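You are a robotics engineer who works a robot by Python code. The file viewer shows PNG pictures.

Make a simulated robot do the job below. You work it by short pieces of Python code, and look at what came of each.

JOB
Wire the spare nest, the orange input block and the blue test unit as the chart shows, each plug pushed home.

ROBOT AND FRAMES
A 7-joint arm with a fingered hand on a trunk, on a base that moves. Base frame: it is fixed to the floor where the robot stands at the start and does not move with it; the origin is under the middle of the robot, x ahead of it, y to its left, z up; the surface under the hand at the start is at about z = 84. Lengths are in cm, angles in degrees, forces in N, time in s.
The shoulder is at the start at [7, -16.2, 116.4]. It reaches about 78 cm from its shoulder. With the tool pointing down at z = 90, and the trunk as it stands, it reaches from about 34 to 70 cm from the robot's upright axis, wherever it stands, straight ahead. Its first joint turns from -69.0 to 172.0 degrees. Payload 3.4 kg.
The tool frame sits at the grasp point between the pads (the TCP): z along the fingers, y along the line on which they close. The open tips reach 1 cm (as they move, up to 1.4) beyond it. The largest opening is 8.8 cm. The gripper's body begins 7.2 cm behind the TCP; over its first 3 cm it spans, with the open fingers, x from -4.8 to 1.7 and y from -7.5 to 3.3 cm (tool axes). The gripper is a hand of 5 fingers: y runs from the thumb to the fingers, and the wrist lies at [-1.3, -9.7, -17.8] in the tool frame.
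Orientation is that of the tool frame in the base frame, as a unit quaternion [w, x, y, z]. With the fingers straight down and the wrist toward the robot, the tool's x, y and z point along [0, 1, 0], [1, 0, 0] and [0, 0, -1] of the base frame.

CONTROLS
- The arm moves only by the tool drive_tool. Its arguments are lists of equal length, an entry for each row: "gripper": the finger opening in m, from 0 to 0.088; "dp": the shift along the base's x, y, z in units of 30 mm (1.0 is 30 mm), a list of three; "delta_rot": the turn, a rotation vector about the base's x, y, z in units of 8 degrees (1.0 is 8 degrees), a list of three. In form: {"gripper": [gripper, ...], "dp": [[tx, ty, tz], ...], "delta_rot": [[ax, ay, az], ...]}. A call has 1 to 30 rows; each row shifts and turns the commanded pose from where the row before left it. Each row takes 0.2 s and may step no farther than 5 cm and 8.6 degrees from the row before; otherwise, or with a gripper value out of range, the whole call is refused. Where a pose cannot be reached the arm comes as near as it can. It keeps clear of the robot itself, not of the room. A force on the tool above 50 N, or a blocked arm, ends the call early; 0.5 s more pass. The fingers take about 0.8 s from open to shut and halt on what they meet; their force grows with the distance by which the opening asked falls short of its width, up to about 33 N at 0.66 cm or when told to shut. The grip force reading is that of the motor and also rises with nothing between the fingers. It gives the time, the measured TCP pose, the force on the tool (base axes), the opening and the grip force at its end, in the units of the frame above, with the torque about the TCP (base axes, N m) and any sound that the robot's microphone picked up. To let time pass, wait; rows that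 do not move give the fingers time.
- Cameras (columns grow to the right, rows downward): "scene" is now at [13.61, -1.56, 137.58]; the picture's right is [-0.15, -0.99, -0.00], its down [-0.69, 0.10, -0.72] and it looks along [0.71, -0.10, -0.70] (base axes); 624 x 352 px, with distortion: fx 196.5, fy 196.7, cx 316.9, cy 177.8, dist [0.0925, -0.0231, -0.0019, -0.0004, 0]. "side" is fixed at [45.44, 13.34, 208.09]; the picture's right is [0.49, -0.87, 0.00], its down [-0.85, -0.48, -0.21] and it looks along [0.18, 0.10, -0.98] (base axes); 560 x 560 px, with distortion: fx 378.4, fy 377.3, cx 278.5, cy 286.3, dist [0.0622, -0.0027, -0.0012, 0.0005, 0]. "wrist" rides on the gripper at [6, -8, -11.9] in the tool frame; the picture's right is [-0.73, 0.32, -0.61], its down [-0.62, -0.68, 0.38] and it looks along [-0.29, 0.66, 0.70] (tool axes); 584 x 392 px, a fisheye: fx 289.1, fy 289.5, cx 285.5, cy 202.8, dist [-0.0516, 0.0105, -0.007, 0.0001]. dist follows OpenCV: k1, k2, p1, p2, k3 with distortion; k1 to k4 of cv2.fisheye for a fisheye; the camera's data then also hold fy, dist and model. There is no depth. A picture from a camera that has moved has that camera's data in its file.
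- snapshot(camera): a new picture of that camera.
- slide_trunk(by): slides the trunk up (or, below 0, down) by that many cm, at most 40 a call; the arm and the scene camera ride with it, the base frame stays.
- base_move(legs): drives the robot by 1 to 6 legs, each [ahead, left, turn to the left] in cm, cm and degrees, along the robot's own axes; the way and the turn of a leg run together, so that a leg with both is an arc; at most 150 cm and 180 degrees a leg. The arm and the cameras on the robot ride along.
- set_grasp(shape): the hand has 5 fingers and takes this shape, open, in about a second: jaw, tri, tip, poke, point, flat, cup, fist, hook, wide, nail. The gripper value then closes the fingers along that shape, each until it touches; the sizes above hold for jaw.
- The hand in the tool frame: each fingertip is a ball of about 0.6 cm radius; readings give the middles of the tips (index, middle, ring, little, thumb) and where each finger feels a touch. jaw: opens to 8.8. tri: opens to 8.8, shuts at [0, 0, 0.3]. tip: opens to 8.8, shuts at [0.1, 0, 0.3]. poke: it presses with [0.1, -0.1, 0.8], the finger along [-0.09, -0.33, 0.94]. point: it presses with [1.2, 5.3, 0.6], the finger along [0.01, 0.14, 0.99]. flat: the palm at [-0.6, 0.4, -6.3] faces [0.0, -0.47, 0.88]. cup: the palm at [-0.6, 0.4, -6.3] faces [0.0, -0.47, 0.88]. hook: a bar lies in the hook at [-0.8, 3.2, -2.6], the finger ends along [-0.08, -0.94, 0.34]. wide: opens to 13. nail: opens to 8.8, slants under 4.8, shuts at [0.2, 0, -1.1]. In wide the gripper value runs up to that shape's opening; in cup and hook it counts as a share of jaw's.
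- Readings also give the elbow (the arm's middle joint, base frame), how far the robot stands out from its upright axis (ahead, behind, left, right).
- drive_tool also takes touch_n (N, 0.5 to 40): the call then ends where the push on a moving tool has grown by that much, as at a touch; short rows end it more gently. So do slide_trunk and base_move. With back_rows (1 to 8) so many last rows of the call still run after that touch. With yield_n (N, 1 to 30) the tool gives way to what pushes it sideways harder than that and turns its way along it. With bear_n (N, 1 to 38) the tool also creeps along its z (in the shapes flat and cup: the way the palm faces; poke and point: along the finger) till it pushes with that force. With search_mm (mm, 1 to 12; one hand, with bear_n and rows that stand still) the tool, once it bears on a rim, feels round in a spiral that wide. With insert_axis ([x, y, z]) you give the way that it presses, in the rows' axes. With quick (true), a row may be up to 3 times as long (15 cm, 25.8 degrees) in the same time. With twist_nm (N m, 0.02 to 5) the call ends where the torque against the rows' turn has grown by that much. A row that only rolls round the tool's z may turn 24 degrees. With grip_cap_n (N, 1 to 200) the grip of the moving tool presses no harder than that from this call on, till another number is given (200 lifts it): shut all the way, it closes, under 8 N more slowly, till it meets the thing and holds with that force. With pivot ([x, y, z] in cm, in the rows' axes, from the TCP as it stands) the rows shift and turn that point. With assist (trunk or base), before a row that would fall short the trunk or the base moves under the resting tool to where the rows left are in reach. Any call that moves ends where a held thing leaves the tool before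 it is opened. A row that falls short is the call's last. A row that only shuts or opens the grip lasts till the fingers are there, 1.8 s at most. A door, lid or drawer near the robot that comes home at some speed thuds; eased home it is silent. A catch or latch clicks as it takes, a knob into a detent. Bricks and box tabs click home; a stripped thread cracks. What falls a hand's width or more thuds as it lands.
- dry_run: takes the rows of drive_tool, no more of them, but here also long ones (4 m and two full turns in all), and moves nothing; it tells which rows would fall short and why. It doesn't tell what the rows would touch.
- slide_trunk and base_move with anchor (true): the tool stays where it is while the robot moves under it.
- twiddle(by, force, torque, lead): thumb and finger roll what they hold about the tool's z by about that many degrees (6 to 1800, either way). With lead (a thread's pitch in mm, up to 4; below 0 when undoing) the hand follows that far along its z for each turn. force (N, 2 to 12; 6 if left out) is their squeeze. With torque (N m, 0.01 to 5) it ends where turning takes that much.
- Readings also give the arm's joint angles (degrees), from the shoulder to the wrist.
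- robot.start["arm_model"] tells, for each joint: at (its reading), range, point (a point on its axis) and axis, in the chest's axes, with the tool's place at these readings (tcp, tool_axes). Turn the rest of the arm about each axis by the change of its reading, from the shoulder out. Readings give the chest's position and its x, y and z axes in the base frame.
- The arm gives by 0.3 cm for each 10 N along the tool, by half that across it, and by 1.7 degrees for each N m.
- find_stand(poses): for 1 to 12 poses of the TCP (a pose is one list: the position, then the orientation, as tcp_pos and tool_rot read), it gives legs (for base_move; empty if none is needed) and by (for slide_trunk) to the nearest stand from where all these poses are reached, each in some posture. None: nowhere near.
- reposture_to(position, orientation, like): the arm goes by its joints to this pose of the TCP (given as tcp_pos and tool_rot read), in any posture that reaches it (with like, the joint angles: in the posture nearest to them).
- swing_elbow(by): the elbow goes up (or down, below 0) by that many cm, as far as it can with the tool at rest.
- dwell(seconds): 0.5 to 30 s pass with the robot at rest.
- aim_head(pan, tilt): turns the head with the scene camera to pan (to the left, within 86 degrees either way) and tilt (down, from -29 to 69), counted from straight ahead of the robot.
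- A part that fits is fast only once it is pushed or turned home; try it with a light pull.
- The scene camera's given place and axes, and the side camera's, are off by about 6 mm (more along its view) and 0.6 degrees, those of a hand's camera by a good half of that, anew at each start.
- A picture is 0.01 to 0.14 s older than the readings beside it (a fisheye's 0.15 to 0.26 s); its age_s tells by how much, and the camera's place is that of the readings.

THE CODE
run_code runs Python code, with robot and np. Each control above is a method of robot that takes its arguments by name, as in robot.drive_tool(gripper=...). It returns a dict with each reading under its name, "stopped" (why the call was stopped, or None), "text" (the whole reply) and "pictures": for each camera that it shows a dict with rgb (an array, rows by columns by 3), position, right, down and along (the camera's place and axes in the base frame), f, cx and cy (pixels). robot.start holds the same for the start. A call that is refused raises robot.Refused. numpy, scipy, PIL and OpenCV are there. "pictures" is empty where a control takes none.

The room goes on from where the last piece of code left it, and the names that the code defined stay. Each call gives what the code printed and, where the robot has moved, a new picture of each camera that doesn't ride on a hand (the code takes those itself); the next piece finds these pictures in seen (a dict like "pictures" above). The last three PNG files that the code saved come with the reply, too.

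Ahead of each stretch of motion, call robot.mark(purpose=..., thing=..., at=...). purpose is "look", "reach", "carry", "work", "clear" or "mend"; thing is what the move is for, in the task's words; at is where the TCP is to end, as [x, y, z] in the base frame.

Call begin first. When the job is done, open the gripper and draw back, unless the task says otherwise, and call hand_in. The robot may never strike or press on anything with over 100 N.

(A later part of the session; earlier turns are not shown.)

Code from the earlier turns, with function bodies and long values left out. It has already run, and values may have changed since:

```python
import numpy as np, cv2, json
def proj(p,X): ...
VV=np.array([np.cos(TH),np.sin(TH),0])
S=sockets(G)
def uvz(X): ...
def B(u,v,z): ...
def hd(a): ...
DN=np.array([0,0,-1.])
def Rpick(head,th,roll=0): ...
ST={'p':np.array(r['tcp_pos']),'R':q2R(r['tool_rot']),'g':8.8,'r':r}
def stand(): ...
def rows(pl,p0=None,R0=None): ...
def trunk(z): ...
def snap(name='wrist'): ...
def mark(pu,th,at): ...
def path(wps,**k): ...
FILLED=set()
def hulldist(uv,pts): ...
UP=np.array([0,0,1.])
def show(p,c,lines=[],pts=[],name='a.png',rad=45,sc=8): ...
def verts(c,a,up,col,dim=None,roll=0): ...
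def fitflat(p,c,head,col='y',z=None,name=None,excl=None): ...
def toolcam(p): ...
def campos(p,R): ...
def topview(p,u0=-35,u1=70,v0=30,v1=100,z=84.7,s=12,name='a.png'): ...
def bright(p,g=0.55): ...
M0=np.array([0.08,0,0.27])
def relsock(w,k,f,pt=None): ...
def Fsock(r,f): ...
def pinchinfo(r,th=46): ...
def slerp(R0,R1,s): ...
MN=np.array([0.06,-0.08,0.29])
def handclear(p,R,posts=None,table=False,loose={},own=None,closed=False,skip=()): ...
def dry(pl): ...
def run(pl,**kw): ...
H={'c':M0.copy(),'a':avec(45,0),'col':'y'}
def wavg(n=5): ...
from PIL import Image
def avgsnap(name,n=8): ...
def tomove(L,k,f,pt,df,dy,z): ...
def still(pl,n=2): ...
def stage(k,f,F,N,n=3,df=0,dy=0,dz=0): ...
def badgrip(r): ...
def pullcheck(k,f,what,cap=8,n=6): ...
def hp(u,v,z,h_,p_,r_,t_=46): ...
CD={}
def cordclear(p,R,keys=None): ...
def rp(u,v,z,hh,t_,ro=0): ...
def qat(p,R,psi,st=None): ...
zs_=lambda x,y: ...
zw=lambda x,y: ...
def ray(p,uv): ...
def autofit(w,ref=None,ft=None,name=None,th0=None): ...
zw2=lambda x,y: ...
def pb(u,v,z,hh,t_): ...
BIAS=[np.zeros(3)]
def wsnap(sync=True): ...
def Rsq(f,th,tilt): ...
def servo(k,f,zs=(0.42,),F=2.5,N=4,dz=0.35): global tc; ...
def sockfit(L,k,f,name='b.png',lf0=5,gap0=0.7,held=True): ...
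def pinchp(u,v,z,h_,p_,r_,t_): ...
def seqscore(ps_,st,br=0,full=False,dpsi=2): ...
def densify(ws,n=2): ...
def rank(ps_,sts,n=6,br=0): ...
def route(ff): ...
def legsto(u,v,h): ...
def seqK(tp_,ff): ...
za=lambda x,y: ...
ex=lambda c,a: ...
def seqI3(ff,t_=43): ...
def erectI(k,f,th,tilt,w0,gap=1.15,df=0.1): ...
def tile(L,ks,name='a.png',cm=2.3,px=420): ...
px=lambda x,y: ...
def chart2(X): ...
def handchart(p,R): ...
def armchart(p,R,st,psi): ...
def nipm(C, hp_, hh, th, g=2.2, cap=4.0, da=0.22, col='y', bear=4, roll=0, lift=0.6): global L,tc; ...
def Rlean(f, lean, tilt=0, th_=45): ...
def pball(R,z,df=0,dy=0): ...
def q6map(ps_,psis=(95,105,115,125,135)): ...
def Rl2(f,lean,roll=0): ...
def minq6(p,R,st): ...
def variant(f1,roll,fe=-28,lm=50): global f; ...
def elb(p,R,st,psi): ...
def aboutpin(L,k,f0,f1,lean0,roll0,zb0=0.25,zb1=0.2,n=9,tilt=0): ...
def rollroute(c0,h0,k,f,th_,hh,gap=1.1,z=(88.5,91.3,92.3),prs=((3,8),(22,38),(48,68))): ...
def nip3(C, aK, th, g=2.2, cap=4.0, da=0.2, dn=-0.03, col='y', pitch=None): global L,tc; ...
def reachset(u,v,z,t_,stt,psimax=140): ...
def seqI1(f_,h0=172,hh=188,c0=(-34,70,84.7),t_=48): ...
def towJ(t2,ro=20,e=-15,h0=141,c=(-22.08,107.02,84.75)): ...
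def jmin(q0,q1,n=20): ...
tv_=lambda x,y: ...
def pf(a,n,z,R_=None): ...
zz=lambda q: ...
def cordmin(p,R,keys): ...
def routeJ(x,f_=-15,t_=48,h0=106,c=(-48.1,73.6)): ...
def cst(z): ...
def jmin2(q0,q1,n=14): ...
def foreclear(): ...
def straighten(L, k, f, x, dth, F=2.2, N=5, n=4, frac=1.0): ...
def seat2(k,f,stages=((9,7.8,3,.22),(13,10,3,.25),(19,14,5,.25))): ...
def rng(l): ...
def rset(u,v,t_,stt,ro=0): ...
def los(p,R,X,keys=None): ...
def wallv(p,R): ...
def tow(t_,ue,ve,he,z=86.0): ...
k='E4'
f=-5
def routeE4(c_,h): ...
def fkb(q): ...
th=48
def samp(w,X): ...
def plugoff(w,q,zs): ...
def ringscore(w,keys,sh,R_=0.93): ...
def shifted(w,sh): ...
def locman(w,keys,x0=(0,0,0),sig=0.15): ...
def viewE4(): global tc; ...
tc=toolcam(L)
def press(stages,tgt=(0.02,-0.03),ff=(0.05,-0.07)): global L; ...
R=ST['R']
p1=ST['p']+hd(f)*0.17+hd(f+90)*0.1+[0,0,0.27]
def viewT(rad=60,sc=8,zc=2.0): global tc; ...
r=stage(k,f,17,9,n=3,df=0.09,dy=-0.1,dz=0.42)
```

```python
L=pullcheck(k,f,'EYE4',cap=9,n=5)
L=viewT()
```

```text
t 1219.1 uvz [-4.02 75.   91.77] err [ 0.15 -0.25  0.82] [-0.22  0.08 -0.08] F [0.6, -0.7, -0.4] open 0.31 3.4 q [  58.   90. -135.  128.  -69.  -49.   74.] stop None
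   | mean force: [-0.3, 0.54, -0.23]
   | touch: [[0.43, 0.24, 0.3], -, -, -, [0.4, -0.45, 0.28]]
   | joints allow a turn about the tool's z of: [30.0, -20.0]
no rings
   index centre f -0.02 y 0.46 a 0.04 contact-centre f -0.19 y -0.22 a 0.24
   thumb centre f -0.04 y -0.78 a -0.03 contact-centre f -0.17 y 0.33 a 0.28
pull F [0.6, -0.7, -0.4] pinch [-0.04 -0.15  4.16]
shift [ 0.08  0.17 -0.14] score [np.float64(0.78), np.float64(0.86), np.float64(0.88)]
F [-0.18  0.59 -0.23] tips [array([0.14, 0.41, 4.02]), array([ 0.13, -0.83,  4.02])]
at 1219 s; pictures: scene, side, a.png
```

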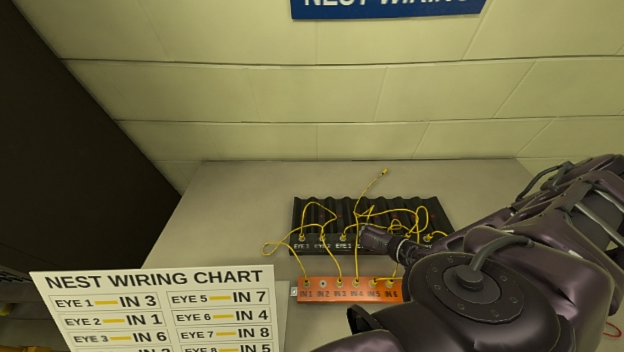

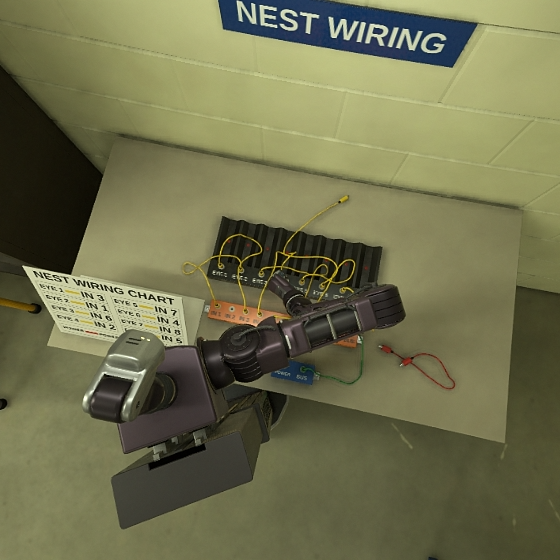

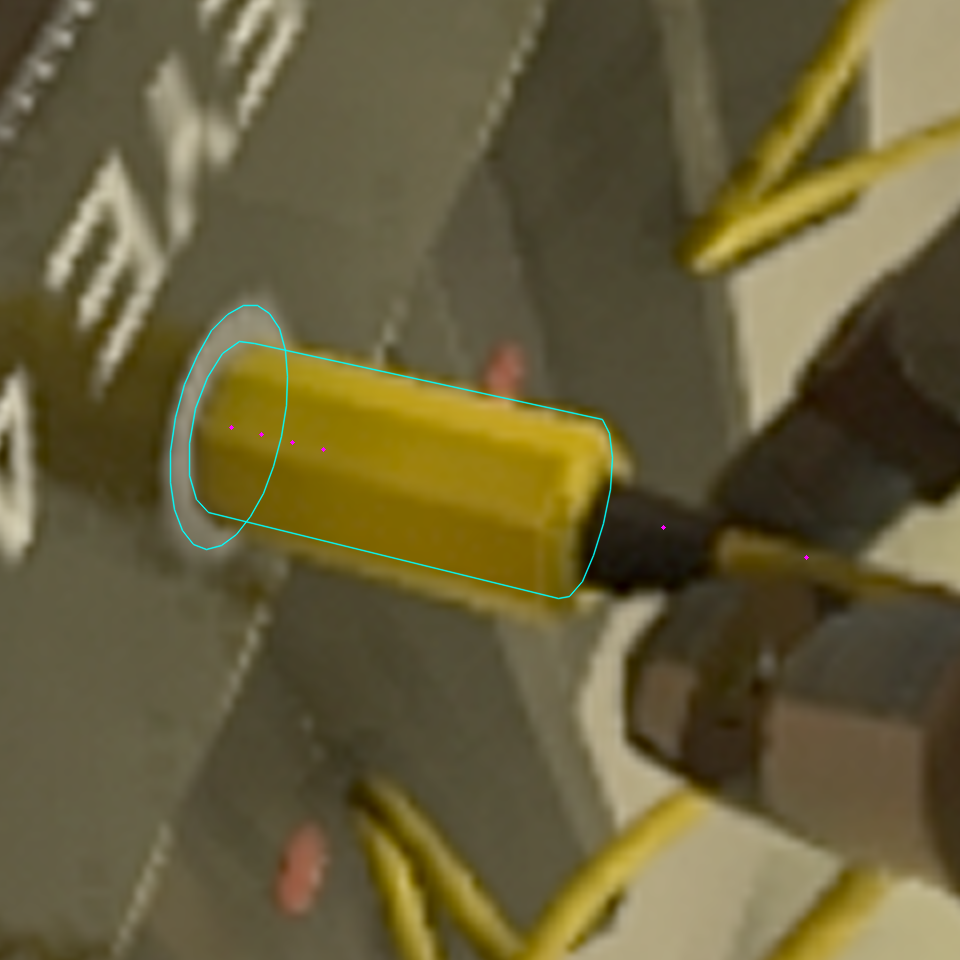

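```python
R=ST['R'];p0=ST['p'].copy();p1=tomove(L,k,f,MN+[0,0.04,0.03],0.02,0.0,1.75)
mark('work','light pull on the plug in EYE4',p1)
r=run([(p0,R,2.1),(p0+(p1-p0)*0.5,R,2.1),(p1,R,2.1),(p1,R,2.1),(p1,R,0),(p1,R,0),(p1,R,0)],grip_cap_n=6);pinchinfo(r,th)
if not badgrip(r):
    L=pullcheck(k,f,'EYE4',cap=8,n=5)
L=viewT()
```

```text
t 1222.5 uvz [-4.16 74.84 89.63] err [-0.14 -0.22  0.46] [-0.12  0.12 -0.09] F [0.7, 0.5, 1.4] open 0.96 6.1 q [  55.   85. -136.  124.  -70.  -54.   76.] stop None
   | mean force: [0.11, 0.52, 0.2]
   | touch: [[0.11, 0.63, 0.35], -, -, -, [0.11, -0.85, 0.21]]
   | joints allow a turn about the tool's z of: [30.0, -30.0]
   index centre f 0.04 y 0.88 a 0.17 contact-centre f 0.00 y -0.25 a -0.09
   thumb centre f -0.03 y -1.19 a 0.01 contact-centre f -0.03 y 0.34 a -0.03
t 1223.7 uvz [-4.11 74.84 89.68] err [-0.13 -0.26  0.51] [-0.17  0.12  0.02] F [-1.1, 0.4, -4.5] open 0.85 8.4 q [  55.   86. -136.  125.  -70.  -54.   76.] stop None
   | mean force: [-0.2, 0.6, -1.88]
   | touch: [[0.12, 0.63, 0.37], -, -, -, [0.25, -0.79, 0.19]]
   | joints allow a turn about the tool's z of: [30.0, -30.0]
no rings
   index centre f 0.01 y 0.88 a 0.20 contact-centre f 0.04 y -0.25 a -0.10
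   thumb centre f -0.10 y -1.17 a -0.02 contact-centre f -0.07 y 0.38 a 0.10
pull F [-1.1, 0.4, -4.5] pinch [-0.23 -0.03  2.05]
shift [ 0.07  0.13 -0.05] score [np.float64(0.81), np.float64(0.67), np.float64(0.86)]
F [-0.07  0.63 -1.88] tips [array([-0.04,  0.94,  1.96]), array([-0.14, -1.12,  2.06])]
at 1224 s; pictures: scene, side, a.png
```

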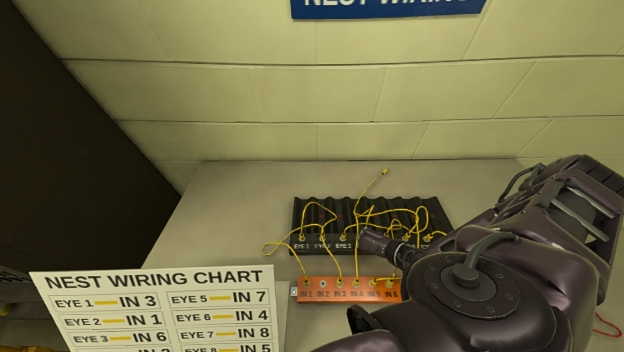

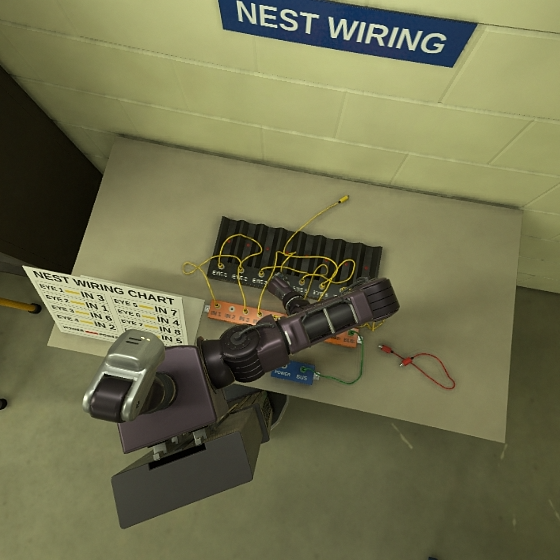

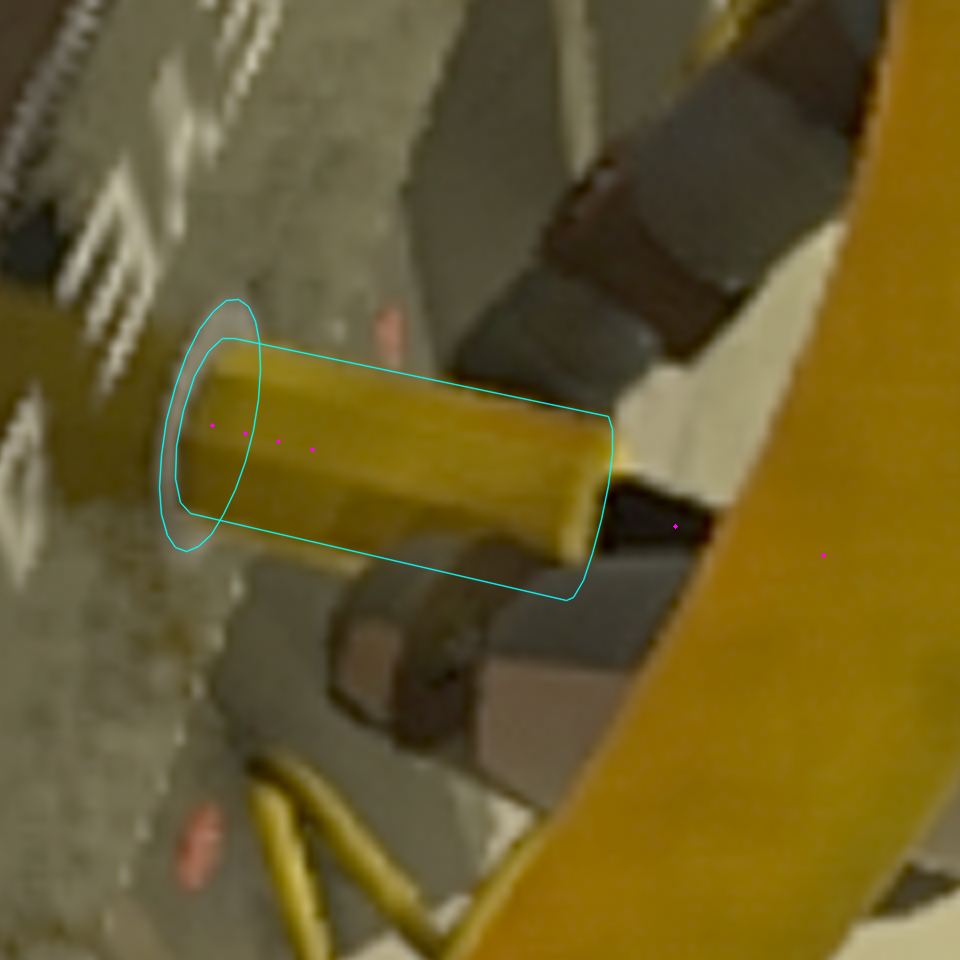

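```python
sd3=avgsnap('side',8);sc3=avgsnap('scene',8)
topview(sd3,-35,35,68,118,z=84.7,s=16,name='a.png');topview(sc3,-35,35,68,118,z=84.7,s=16,name='b.png')
print(fitflat(sd3,B(11,109,84.63),-50,name='c.png'))
Cx=fitflat(sd3,B(11,109,84.63),-50)[0];print(uvz(Cx))
```

```text
(array([106.5 ,  21.08,  84.63]), -45.979418803663876, 0.38155231301883685)
[ 11.26 107.98  84.63]
at 1224 s; pictures: a.png, b.png, c.png
```

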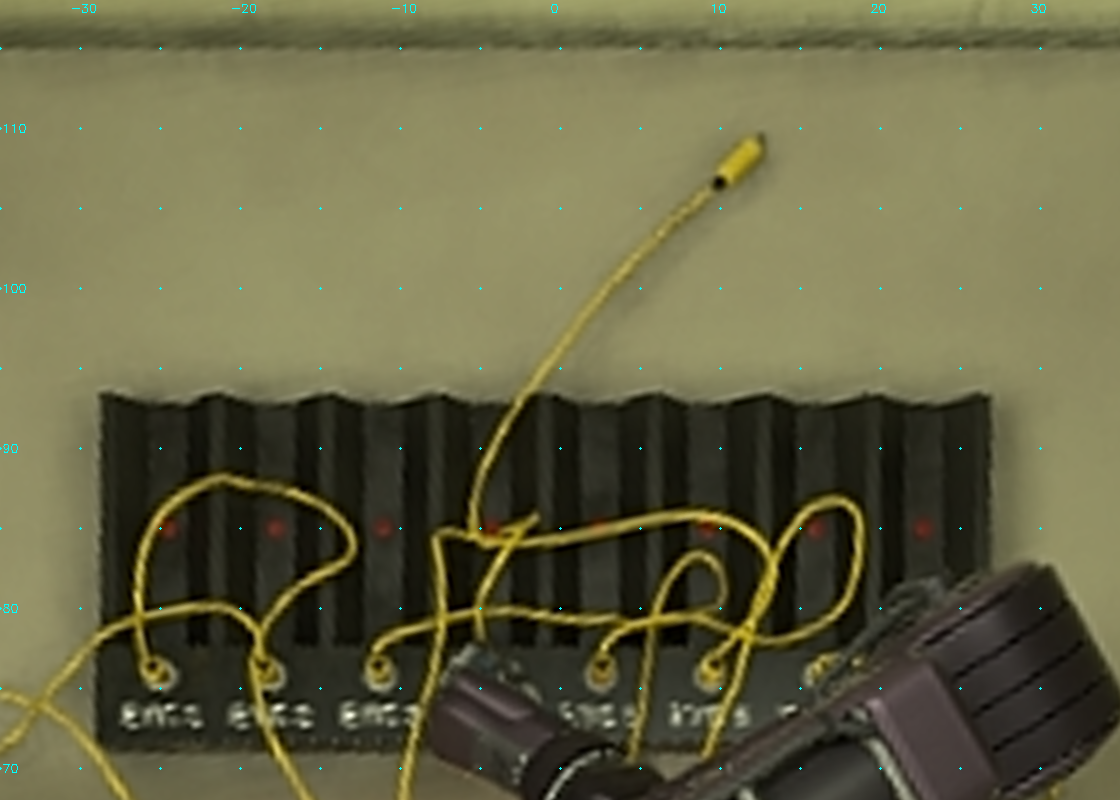

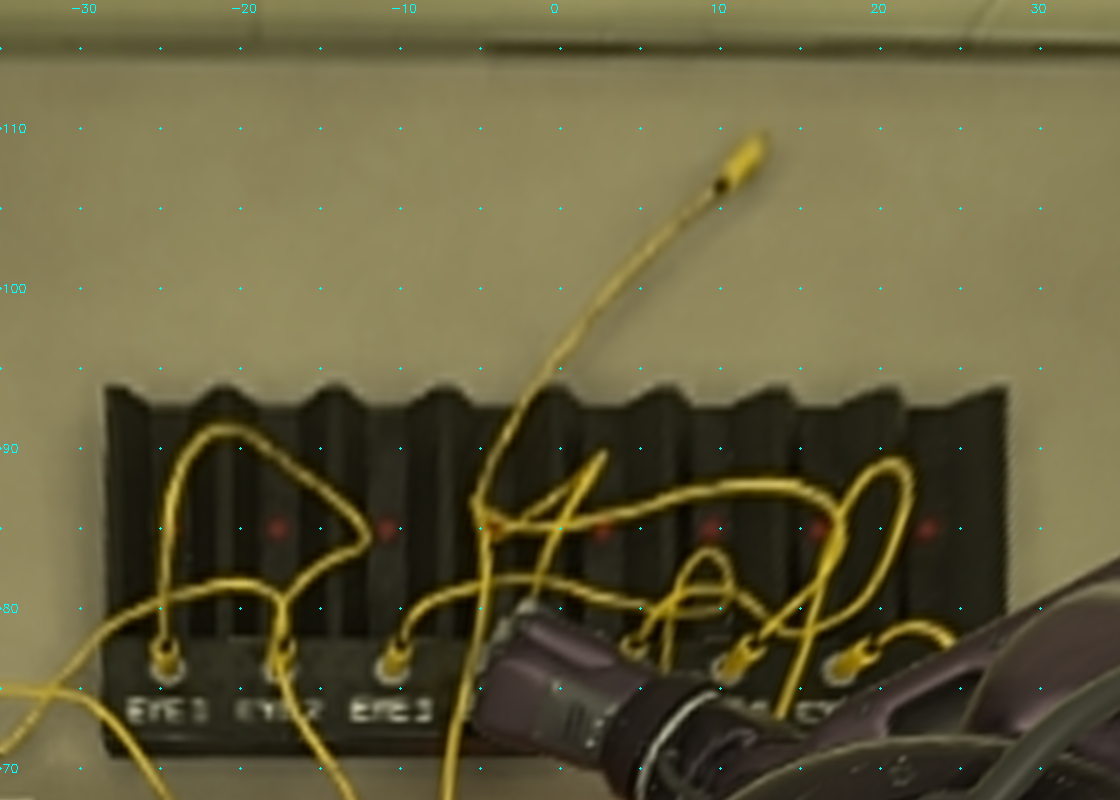

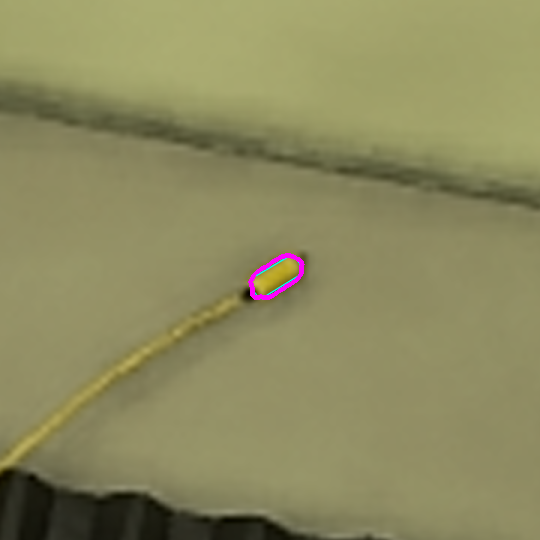

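```python
FILLED.add('E4');CD['H']=np.array([[-4.3,75.2,91],[-4,76.5,94],[-2.5,79,96.3],[-1,81.5,96],[-2,83,92],[-4.8,84,88],[-4.5,88,87],[-1.5,93,87]])
def tow2(t_,ue,ve,he):
    W=[(11.3,108,84.63,136),(11.0,107.8,85.6,138),(7,106.5,86.3,165),(1.5,104,86.3,198),((ue+1.5)/2-1,(ve+104)/2,86,(198+he)/2),(ue,ve,85.3,he),(ue,ve,84.65,he)]
    return [rp(u,v,z_,hh,t_) for u,v,z_,hh in W]
st0=stand()
for z in (128.6,125,122):
    for t_ in (124,131):
        print(z,t_,[[round(seqscore(densify(tow2(t_,ue,ve,he)),st0[:3]+(z,),br)) for br in (0,1)] for ue,ve,he in ((-6,100,220),(-8,99,230),(-10,98,240),(-12,98,250))])
print('forward pick / I2')
for stt in [st0[:3]+(122,),(-18,27,30,120),(-20,24,30,118),(-22,22,30,116),(-24,25,25,118)]:
    print(stt,[((u,v,h_),round(seqscore([hp(u,v,84.65,h_,0,0,48)],stt,0))) for u,v,h_ in ((0,104,0),(-4,101,20),(-8,99,45))],'I2',[round(seqscore([(S['I2']+[0,0,1.6],Rsq(16,47,0)),(S['I2']+[0,0,9],Rsq(10,47,0))],stt[:3]+(z,),0)) for z in (122,128,134,140)])
```

```text
128.6 124 [[-99, -99], [-99, -99], [-99, -99], [-99, -99]]
128.6 131 [[-99, -99], [-99, -99], [-99, -99], [-99, -99]]
125 124 [[-99, -99], [-99, -99], [-99, -99], [-99, -99]]
125 131 [[-99, -99], [-99, -99], [-99, -99], [-99, -99]]
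122 124 [[-99, -99], [-99, -99], [-99, -99], [-99, -99]]
122 131 [[0, 0], [-20, -20], [-99, -99], [-20, -20]]
forward pick / I2
(np.float64(-17.391040811388145), np.float64(34.42902118121617), np.float64(29.950000000000003), 122) [((0, 104, 0), 6), ((-4, 101, 20), 8), ((-8, 99, 45), 19)] I2 [-20, -20, -20, -20]
(-18, 27, 30, 120) [((0, 104, 0), 13), ((-4, 101, 20), 16), ((-8, 99, 45), 20)] I2 [-99, -1, 3, 3]
(-20, 24, 30, 118) [((0, 104, 0), -3), ((-4, 101, 20), 16), ((-8, 99, 45), 21)] I2 [-99, 3, 14, 14]
(-22, 22, 30, 116) [((0, 104, 0), -99), ((-4, 101, 20), 18), ((-8, 99, 45), 22)] I2 [-3, 6, 17, 22]
(-24, 25, 25, 118) [((0, 104, 0), -4), ((-4, 101, 20), 17), ((-8, 99, 45), 23)] I2 [-99, 4, 15, 18]
at 1224 s; pictures: none, as the robot has not moved
```

```python
def tow2(t_,ue,ve,he):
    W=[(11.3,108,84.63,136),(11.0,107.8,85.6,137),(6,106,86.4,155),(-2,103.5,86.6,178),((ue-2)/2-1,(ve+103.5)/2,86.3,(178+he)/2+2),(ue,ve,85.3,he),(ue,ve,84.65,he)]
    return [rp(u,v,z_,hh,t_) for u,v,z_,hh in W]
for z in (124,121):
    for t_ in (131,135):
        print(z,t_,[((ue,ve,he),[round(seqscore(densify(tow2(t_,ue,ve,he)),st0[:3]+(z,),br)) for br in (0,)]) for ue,ve,he in ((-12,100,210),(-16,100,215),(-20,100,215),(-20,100,225),(-20,98.5,230))])
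ws=tow2(131,-20,100,218);s_,o=seqscore(densify(ws),st0[:3]+(121,),0,True);print(s_,o[::2])
for stt in [(-20,24,30,118),(-22,22,30,116),(-24,25,25,118),(-22,24,35,120)]:
    print(stt,[((u,v,h_),round(seqscore([hp(u,v,84.65,h_,0,0,48)],stt,0))) for u,v,h_ in ((-12,103,20),(-18,101,40),(-20,100,70))])
```

```text
124 131 [((-12, 100, 210), [20]), ((-16, 100, 215), [20]), ((-20, 100, 215), [20]), ((-20, 100, 225), [3]), ((-20, 98.5, 230), [5])]
124 135 [((-12, 100, 210), [20]), ((-16, 100, 215), [18]), ((-20, 100, 215), [20]), ((-20, 100, 225), [5]), ((-20, 98.5, 230), [7])]
121 131 [((-12, 100, 210), [20]), ((-16, 100, 215), [21]), ((-20, 100, 215), [21]), ((-20, 100, 225), [14]), ((-20, 98.5, 230), [16])]
121 135 [((-12, 100, 210), [18]), ((-16, 100, 215), [18]), ((-20, 100, 215), [19]), ((-20, 100, 225), [15]), ((-20, 98.5, 230), [15])]
20.565908702677064 [(95, [45, 70, -75, 55, 54, -8, -11]), (90, [39, 71, -65, 58, 58, -11, -19]), (90, [35, 74, -60, 66, 114, -11, -84]), (85, [33, 72, -54, 69, 134, -24, -119]), (85, [49, 64, -69, 65, 140, -37, -134]), (85, [57, 53, -77, 54, 142, -50, -145]), (85, [56, 52, -77, 53, 142, -50, -146])]
(-20, 24, 30, 118) [((-12, 103, 20), 16), ((-18, 101, 40), 18), ((-20, 100, 70), 26)]
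(-22, 22, 30, 116) [((-12, 103, 20), 16), ((-18, 101, 40), 20), ((-20, 100, 70), 24)]
(-24, 25, 25, 118) [((-12, 103, 20), 16), ((-18, 101, 40), 20), ((-20, 100, 70), 25)]
(-22, 24, 35, 120) [((-12, 103, 20), 17), ((-18, 101, 40), 19), ((-20, 100, 70), 27)]
at 1224 s; pictures: none, as the robot has not moved
```

```python
BIAS[0]=np.zeros(3);ST['p']=np.array(ST['r']['tcp_pos'])
R=ST['R'];p0=ST['p'].copy();a0=p0-[0,0,0.12];th=131
phv,Rhv=rp(10.2,106.9,87.8+5.6,136,th)
wps=[(a0+[0,0,2.5]-hd(f)*0.3,R,2.4),(a0+[0,0,6]-hd(f)*2.2+hd(f-90)*0.8,R,2.4),(B(-0.5,75,101),R,2.4),(B(5,88,101.5),slerp(R,Rhv,0.5),2.4),(phv,Rhv,2.4)]
pl=[(a0,R,2.4)]*2+still(path(wps,p0=a0,R0=R,g0=2.4,blend=2.5,v=4.4,w=8),1)
print(len(pl),robot.dry_run(**rows(pl))['text'])
for a_,b_,_ in pl[1::2]: print(uvz(a_).round(1),cordclear(a_,b_))
```

```text
17 every row is in reach
fingertips at the last pose, as now bent (base frame): [[105.5, 22.6, 93.4], [102.5, 23.0, 98.0], [103.0, 22.4, 99.4], [103.4, 22.1, 100.3], [104.5, 20.8, 93.6]]
[-4.1 74.8 89.6] [('D', 'rpip', -0.3)]
[-4.  74.  92.9] [('D', 'ipip', -0.4)]
[-1.4 74.3 99.4] []
[  2.1  81.1 101.2] []
[  5.2  89.  101. ] []
[ 7.3 96.7 97.9] []
[  9.2 103.7  95. ] []
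[ 10.  106.9  93.7] []
at 1224 s; pictures: scene, side
```

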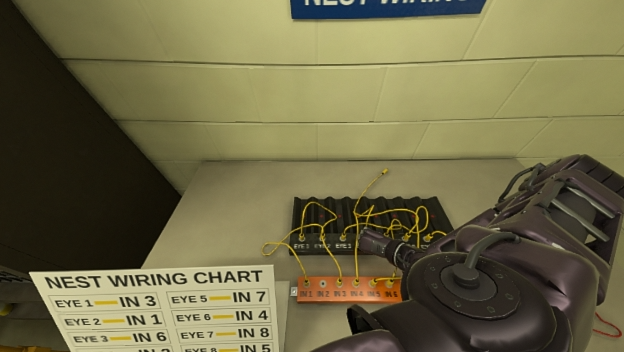

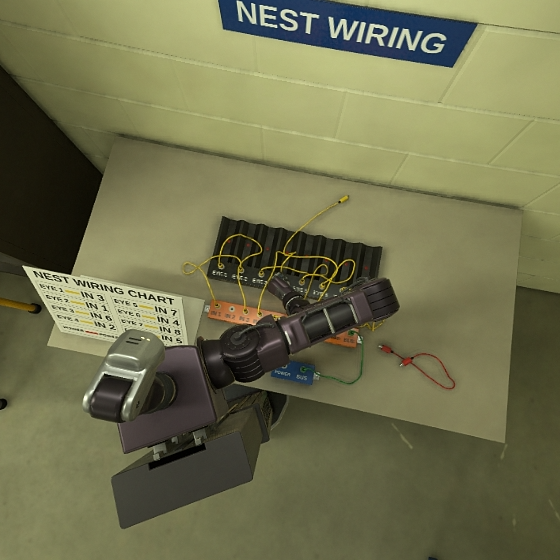

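```python
mark('clear','plug in EYE4',B(-0.5,75,101))
r=run(pl[:7],grip_cap_n=4.2) if False else None
mark('reach','last yellow lead (EYE4-IN2), second plug',phv)
r=run(pl,grip_cap_n=4.2);print(uvz(r['elbow']))
L=wavg(3);C,h,e=fitflat(L,B(11.3,108,84.63),-44,name='b.png');print(uvz(C),h,e)
if uvz(r['elbow'])[2]>114 and not r['stopped']:
    mark('reach','last yellow lead (EYE4-IN2), second plug',phv-[0,0,5.6]);r=trunk(123);print(stand(),uvz(r['elbow']))
    L=wavg(3);C2,h2,e=fitflat(L,C,h,name='b.png');print(uvz(C2),h2,e)
Image.fromarray(cv2.resize(bright(L,0.8)['rgb'],None,fx=2,fy=2,interpolation=cv2.INTER_CUBIC)).save('a.png')
```

```text
t 1228.2 uvz [ 10.07 106.88  93.68] err [ 0.04 -0.02  0.02] [-0.28 -0.02 -0.18] F [0.1, 0.6, 0.7] open 2.51 0.0 q [ 47.  75. -77.  66.  32. -14.  13.] stop None
   | joints allow a turn about the tool's z of: [140.0, 0.0]
[ 13.95  70.23 121.31]
[ 11.47 107.73  84.63] -43.94068468063192 0.19200316183970667
t 1229.5 uvz [ 10.15 106.86  88.4 ] err [0. 0. 0.] [0. 0. 0.] F [-0.3, 0.4, -0.5] open 2.51 0.0 q [ 47.  75. -78.  67.  32. -14.  13.] stop None
(np.float64(-17.391040811388145), np.float64(34.42902118121617), np.float64(29.950000000000003), 122.9) [ 14.27  69.94 116.23]
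[ 11.5  107.82  84.63] -45.06068089499341 0.27229911606558677
at 1230 s; pictures: scene, side, b.png, a.png
```

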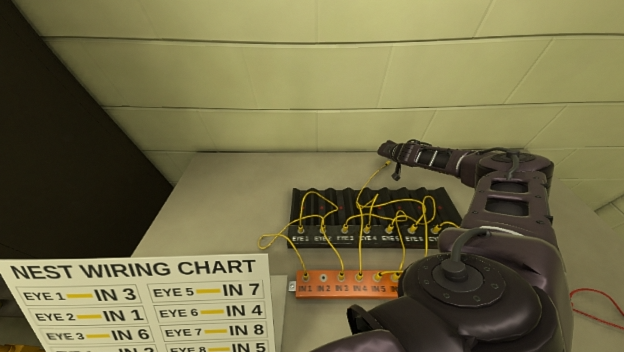

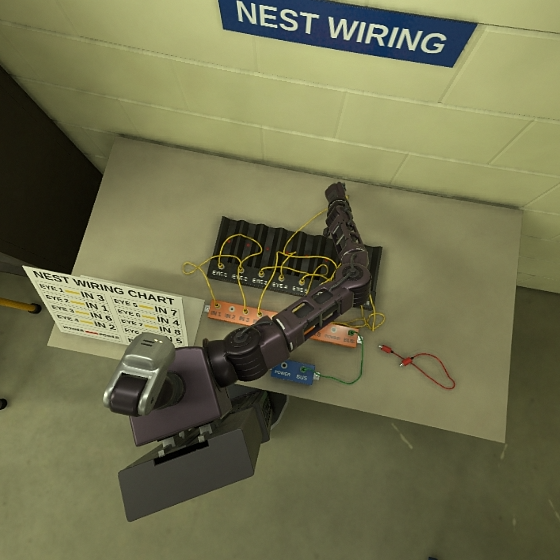

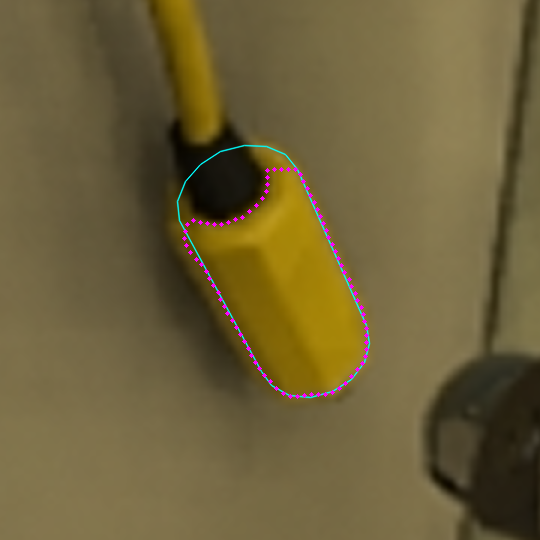

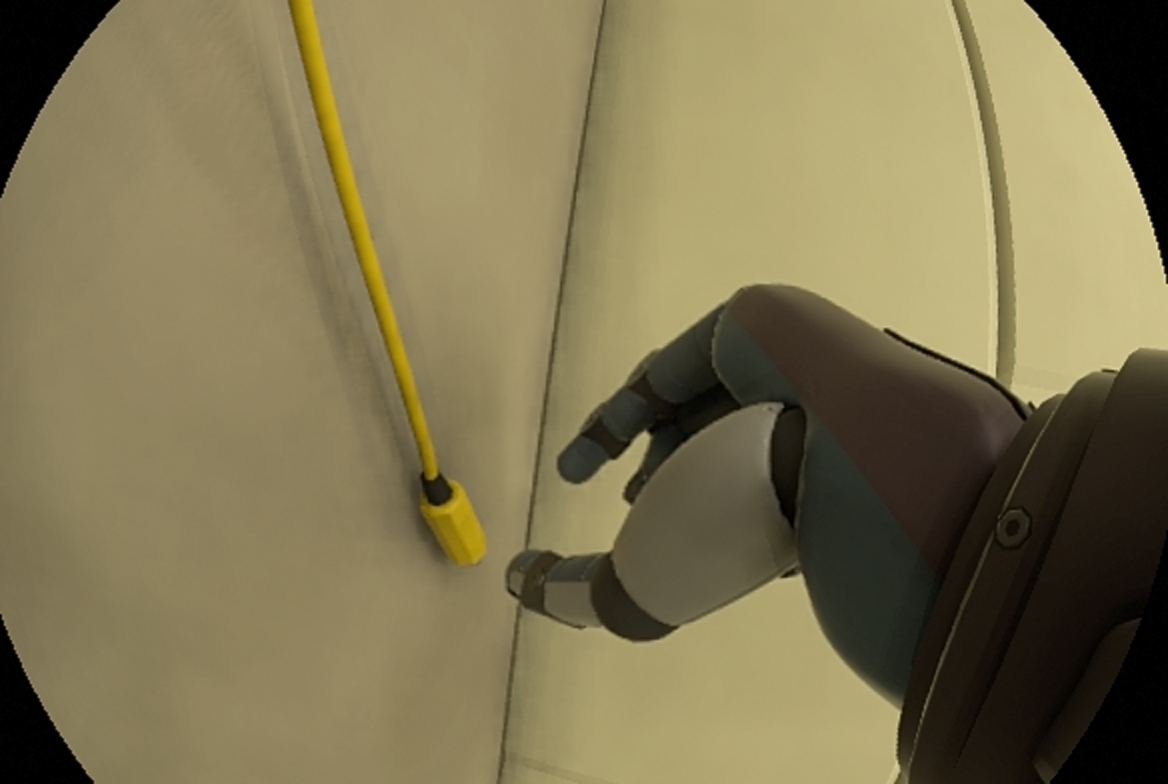

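```python
C=B(11.45,107.72,84.62);h=-44.5;R=Rpick(h+180,th);pp=C-hd(h)*0.12-R@MN
print(handclear(pp,R),campos(pp,R))
W=[(11.0,107.5,85.9,138),(6,106,86.8,155),(-2,103.5,86.8,178),(-11,101.5,86.4,203),(-19,99.8,85.5,221)]
ws=[rp(*w_,th) for w_ in W]
pa=still(path([(pp-R[:,2]*0.3+[0,0,1.1],R,2.2),(pp+[0,0,0.25],R,2.2)],v=1.6,blend=0.6),1)
pt=path([w_+(0,) for w_ in ws],v=3.3,w=7.5,blend=3,p0=pp,R0=R,g0=0)
print(len(pa),len(pt),robot.dry_run(**rows(pa+[(pp,R,0)]+pt))['text'])
print([handclear(a_,b_) for a_,b_,_ in pt[::2]],min(cordmin(a_,b_,list(CD)) for a_,b_,_ in pt))
```

```text
(1.9, 'cam/3') [ 8.23 92.09 90.33]
4 14 every row is in reach
fingertips at the last pose, as now bent (base frame): [[88.2, 48.7, 85.4], [88.8, 45.6, 89.2], [89.3, 45.9, 90.6], [89.6, 46.1, 91.6], [91.3, 46.6, 85.5]]
[(2.9, 'cam/3'), (3.8, 'cam/3'), (4.1, 'cam/3'), (4.0, 'cam/3'), (3.8, 'cam/3'), (3.5, 'cam/3'), (2.4, 'ipip/3')] 2.4726135294974703
at 1230 s; pictures: scene, side
```

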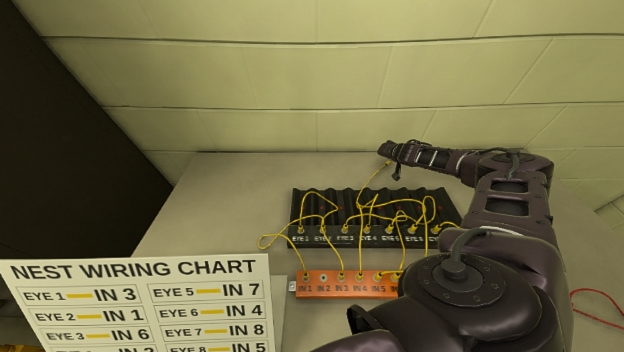

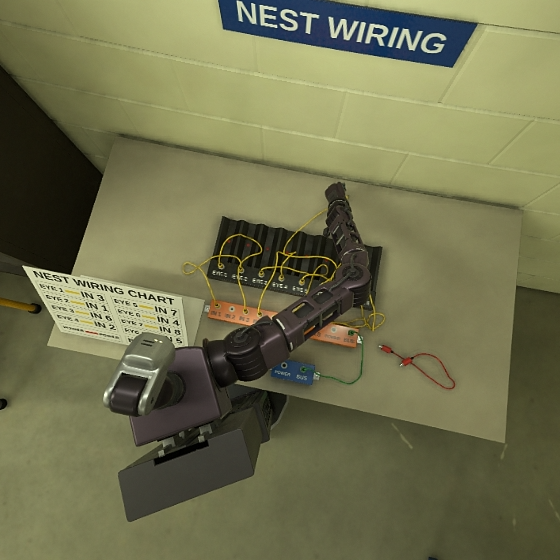

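```python
mark('reach','last yellow lead (EYE4-IN2), second plug',pp)
r=run(pa,touch_n=3)
L=wavg(2);tc=toolcam(L);V=proj(L,verts(C,hd(h),UP,'y'));show(bright(L,0.7),C,[hulldist(V,np.zeros((1,2)))[1]],[],'b.png',rad=45,sc=6)
d=L['t']+L['Rt']@MN-(C-hd(h)*0.12);print(uvz(d));p1=ST['p']-np.r_[d[:2]*0.7,np.clip(d[2]+0.05,0.05,0.4)]
r=run([(p1,R,2.2)]*3+[(p1,R,0)]*3,bear_n=2.5,insert_axis=[0,0,-1],grip_cap_n=4.2);pinchinfo(r,th)
mark('carry','last yellow lead (EYE4-IN2), second plug: turn it for the real grip',ST['p']+[0,0,0.8])
if r['opening']>0.5:
    r=run([(ST['p']+[0,0,0.8],ST['R'],0)]*3,grip_cap_n=4.2);pinchinfo(r,th);print(badgrip(r))
L=wavg(3);tc=toolcam(L);show(bright(tc,0.75),M0,[],[],'a.png',rad=55,sc=8)
```

```text
t 1231.4 uvz [ 11.2  107.58  84.97] err [-0.01  0.   -0.16] [0.41 0.23 0.32] F [-0.2, -0.1, -0.1] open 2.25 0.0 q [ 46.  69. -80.  55.  34.  -6.  12.] stop None
   | joints allow a turn about the tool's z of: [0.0, 0.0]
[-0.01  0.    0.02]
t 1233.2 uvz [ 11.22 107.62  84.97] err [ 0.03  0.   -0.08] [ 0.46 -0.04  0.36] F [1.9, 0.9, 3.2] open 0.82 4.0 q [ 46.  69. -80.  54.  34.  -6.  12.] stop None
   | mean force: [-0.04, 0.7, 3.23]
   | touch: [[0.16, 0.89, 0.67], -, -, -, [-0.01, -0.71, 0.27]]
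   | joints allow a turn about the tool's z of: [0.0, 0.0]
   index centre f 0.11 y 1.03 a -0.16 contact-centre f 0.24 y -0.14 a -0.04
   thumb centre f -0.10 y -1.10 a -0.06 contact-centre f 0.04 y 0.39 a -0.01
t 1234.0 uvz [ 11.24 107.54  85.74] err [-0.07 -0.04 -0.03] [-0.08  0.13 -0.05] F [0.0, -0.5, 0.2] open 0.46 2.7 q [ 47.  71. -81.  57.  35.  -7.  12.] stop None
   | mean force: [-0.05, -0.02, -0.04]
   | touch: [[-0.07, 0.76, 0.42], -, -, -, [0.04, -0.72, 0.32]]
   | joints allow a turn about the tool's z of: [0.0, 0.0]
   index centre f 0.11 y 1.03 a -0.16 contact-centre f -0.10 y -0.27 a -0.05
   thumb centre f -0.08 y -1.12 a -0.08 contact-centre f 0.09 y 0.40 a 0.01
False
at 1234 s; pictures: scene, side, b.png, a.png
```

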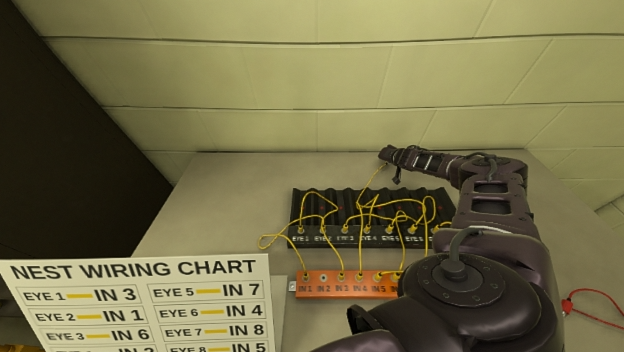

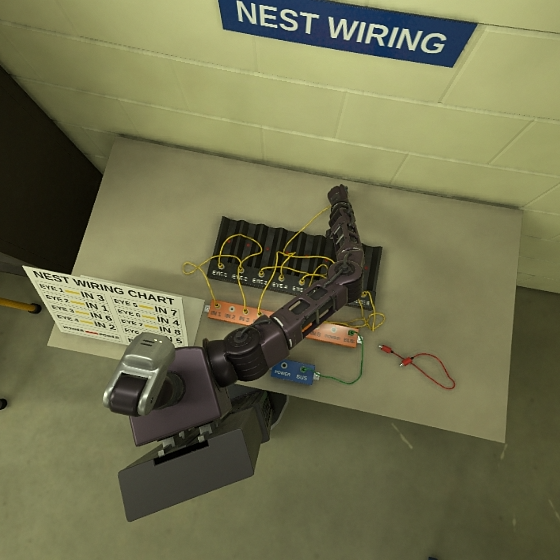

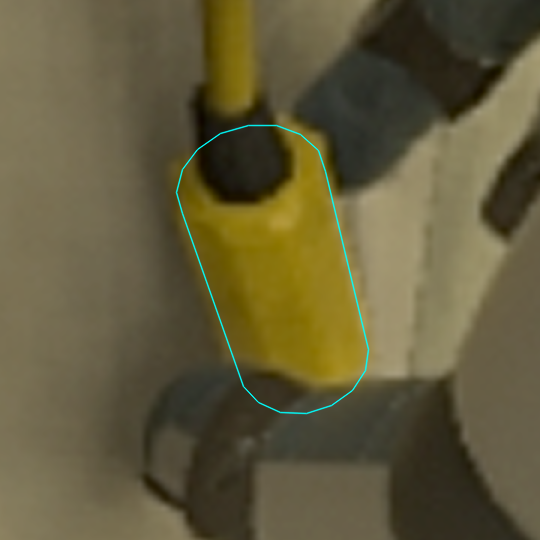

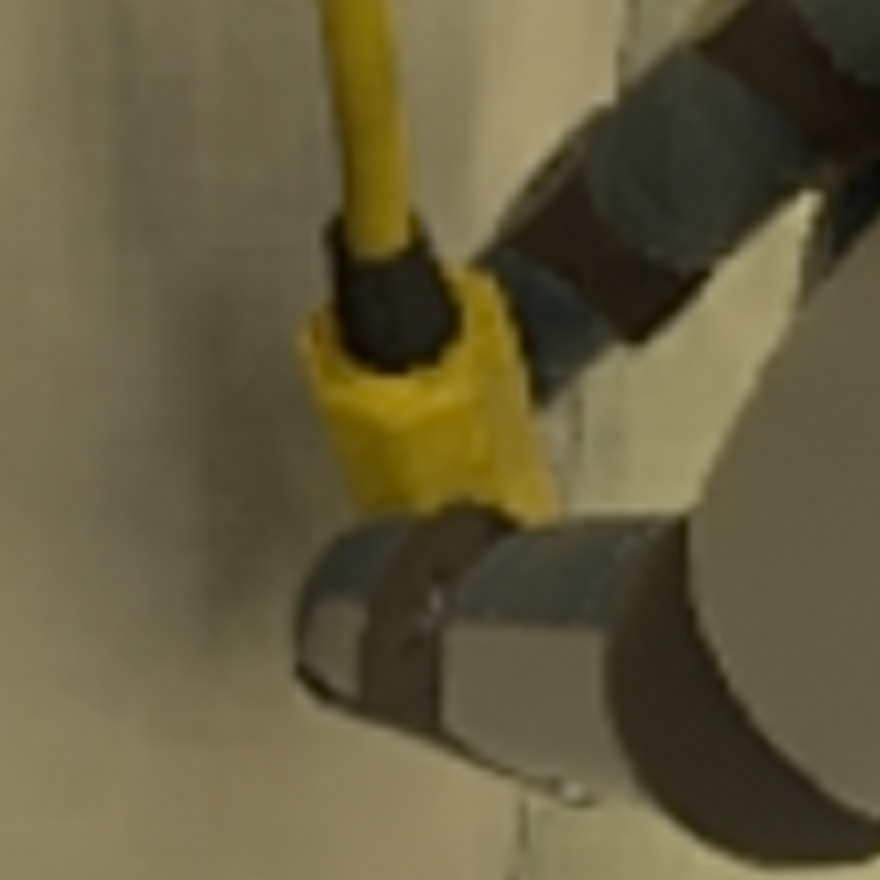

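```python
pt=still(path([w_+(0,) for w_ in ws[1:]],v=3.3,w=7.5,blend=3),1)
if dry(pt):
    mark('carry','last yellow lead (EYE4-IN2), second plug: turn it for the real grip',ws[-1][0])
    r=run(pt,grip_cap_n=4.2);pinchinfo(r,th);print(badgrip(r),uvz(r['elbow']))
    L=wsnap(False);sc3=snap('scene')
    Image.fromarray(cv2.resize(bright(L,0.8)['rgb'],None,fx=2,fy=2,interpolation=cv2.INTER_CUBIC)).save('b.png')
    topview(sc3,-45,25,68,118,z=84.7,s=15,name='c.png')
```

```text
t 1238.2 uvz [-18.99  99.64  85.56] err [-0.01  0.03 -0.2 ] [ 0.19  0.01 -0.21] F [0.5, 0.4, 0.0] open 0.46 3.3 q [  74.   49. -122.   49.    5.   50.   11.] stop None
   | touch: [[-0.04, 0.64, 0.47], -, -, -, [0.01, -0.68, 0.36]]
   | joints allow a turn about the tool's z of: [150.0, -180.0]
   index centre f 0.11 y 1.03 a -0.16 contact-centre f -0.04 y -0.39 a -0.06
   thumb centre f -0.08 y -1.12 a -0.08 contact-centre f 0.10 y 0.44 a -0.04
False [  1.31  77.22 115.46]
at 1238 s; pictures: scene, side, b.png, c.png
```

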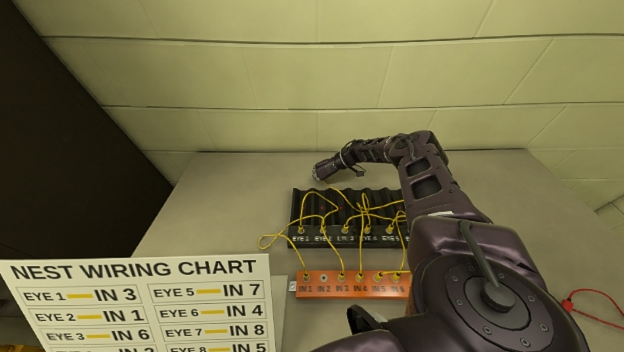

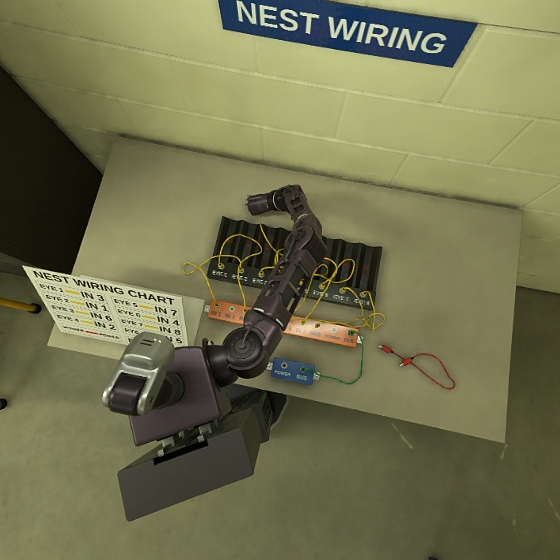

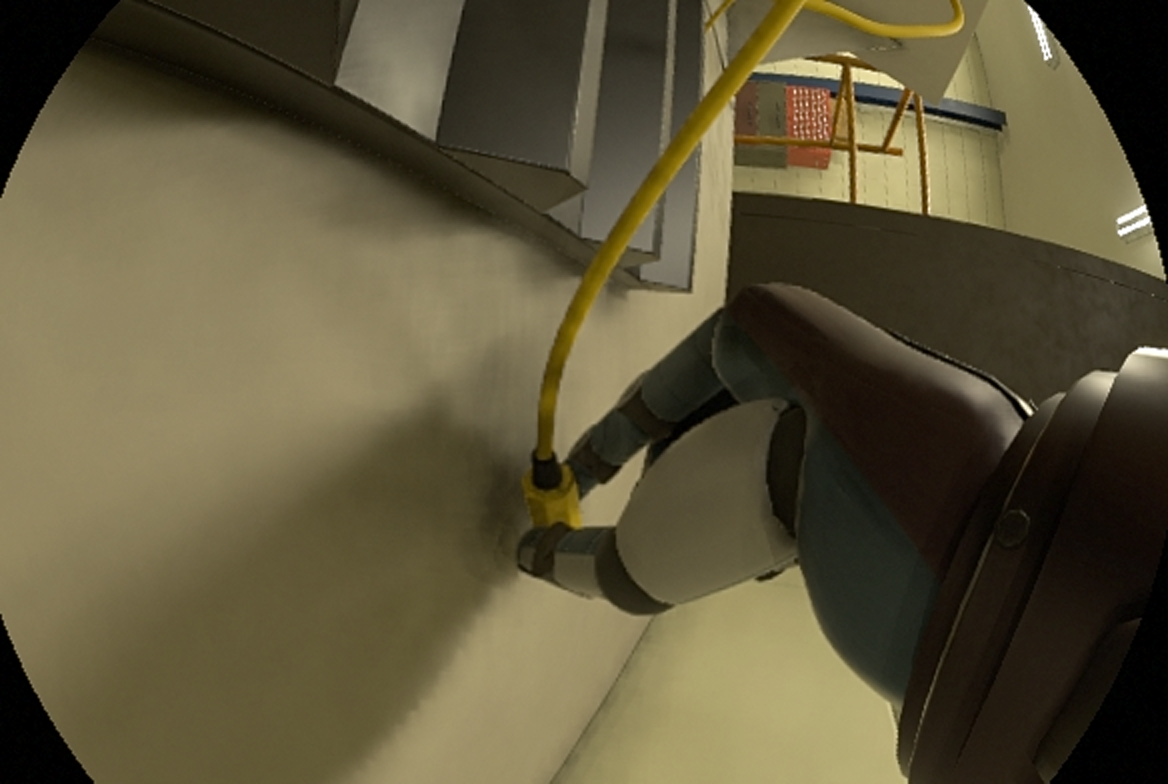

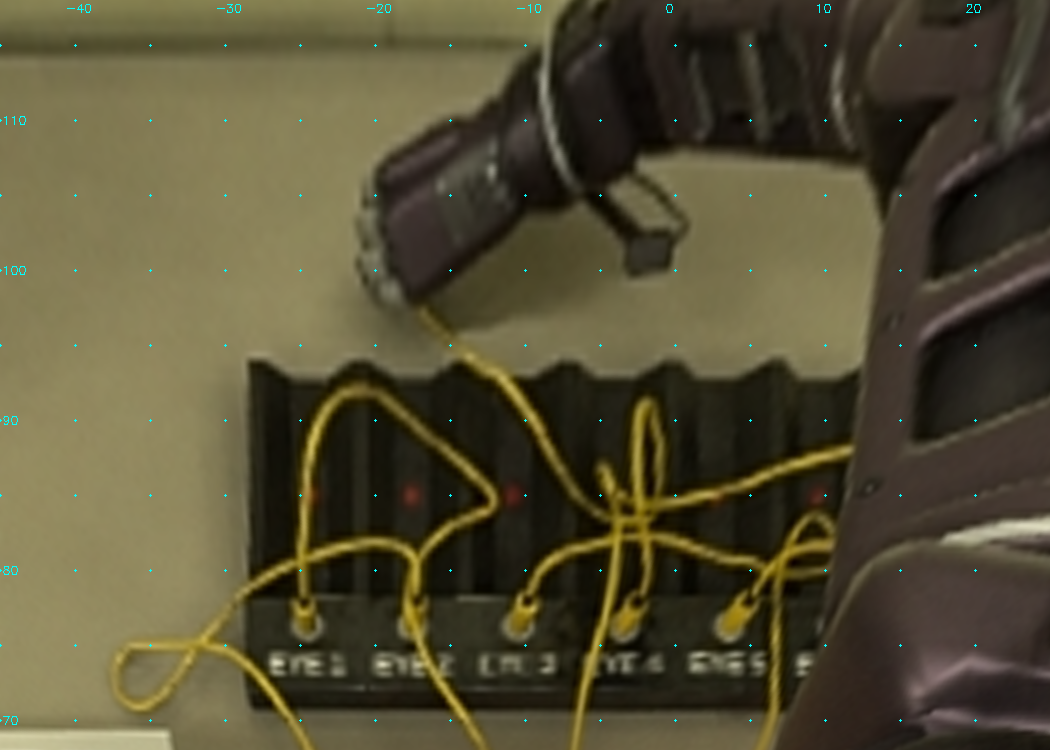

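```python
R=ST['R'];p1=ST['p']-[0,0,0.8]
mark('carry','last yellow lead (EYE4-IN2), second plug: set it down for the real grip',p1)
r=run([(ST['p']-[0,0,0.45],R,0),(p1,R,0),(p1,R,0)],touch_n=2,grip_cap_n=4.2);pinchinfo(r,th)
p1=ST['p'].copy();mark('clear','last yellow lead (EYE4-IN2), second plug',p1+[0,0,6])
r=run([(p1+[0,0,0.05],R,3.0)]*2+still(path([(p1+[0,0,3],R,3.0),(p1+[0,0,7],R,3.0)],g0=3.0,v=2.6),1))
L=wavg(3);tc=toolcam(L)
Image.fromarray(cv2.resize(bright(L,0.8)['rgb'],None,fx=2,fy=2,interpolation=cv2.INTER_CUBIC)).save('b.png')
sc3=avgsnap('scene',3);topview(sc3,-45,25,68,118,z=84.7,s=15,name='c.png')
```

```text
t 1239.4 uvz [-18.89  99.49  85.03] err [-0.12 -0.11  0.07] [ 0.19  0.01 -0.21] F [-0.4, 1.3, 0.0] open 0.45 2.7 q [  73.   48. -122.   47.    5.   51.   10.] stop stopped in row 3: the force on the tool changed by as much as was asked; the commanded pose now lies on the row's line, as far along as the tool got
   | touch: [[0.03, 0.75, 0.55], -, -, -, [-0.01, -0.72, 0.36]]
   | joints allow a turn about the tool's z of: [360.0, -180.0]
   | stopped in row 3: the force on the tool changed by as much as was asked; the commanded pose now lies on the row's line, as far along as the tool got
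   index centre f 0.11 y 1.03 a -0.16 contact-centre f 0.07 y -0.28 a -0.06
   thumb centre f -0.08 y -1.12 a -0.08 contact-centre f 0.09 y 0.40 a -0.05
t 1240.9 uvz [-19.01  99.43  91.97] err [-0.1   0.09 -0.06] [ 0.15 -0.13 -0.27] F [0.6, 0.4, -0.5] open 2.91 0.0 q [  87.   56. -126.   62.   -2.   46.   19.] stop None
   | joints allow a turn about the tool's z of: [70.0, -190.0]
at 1241 s; pictures: scene, side, b.png, c.png
```

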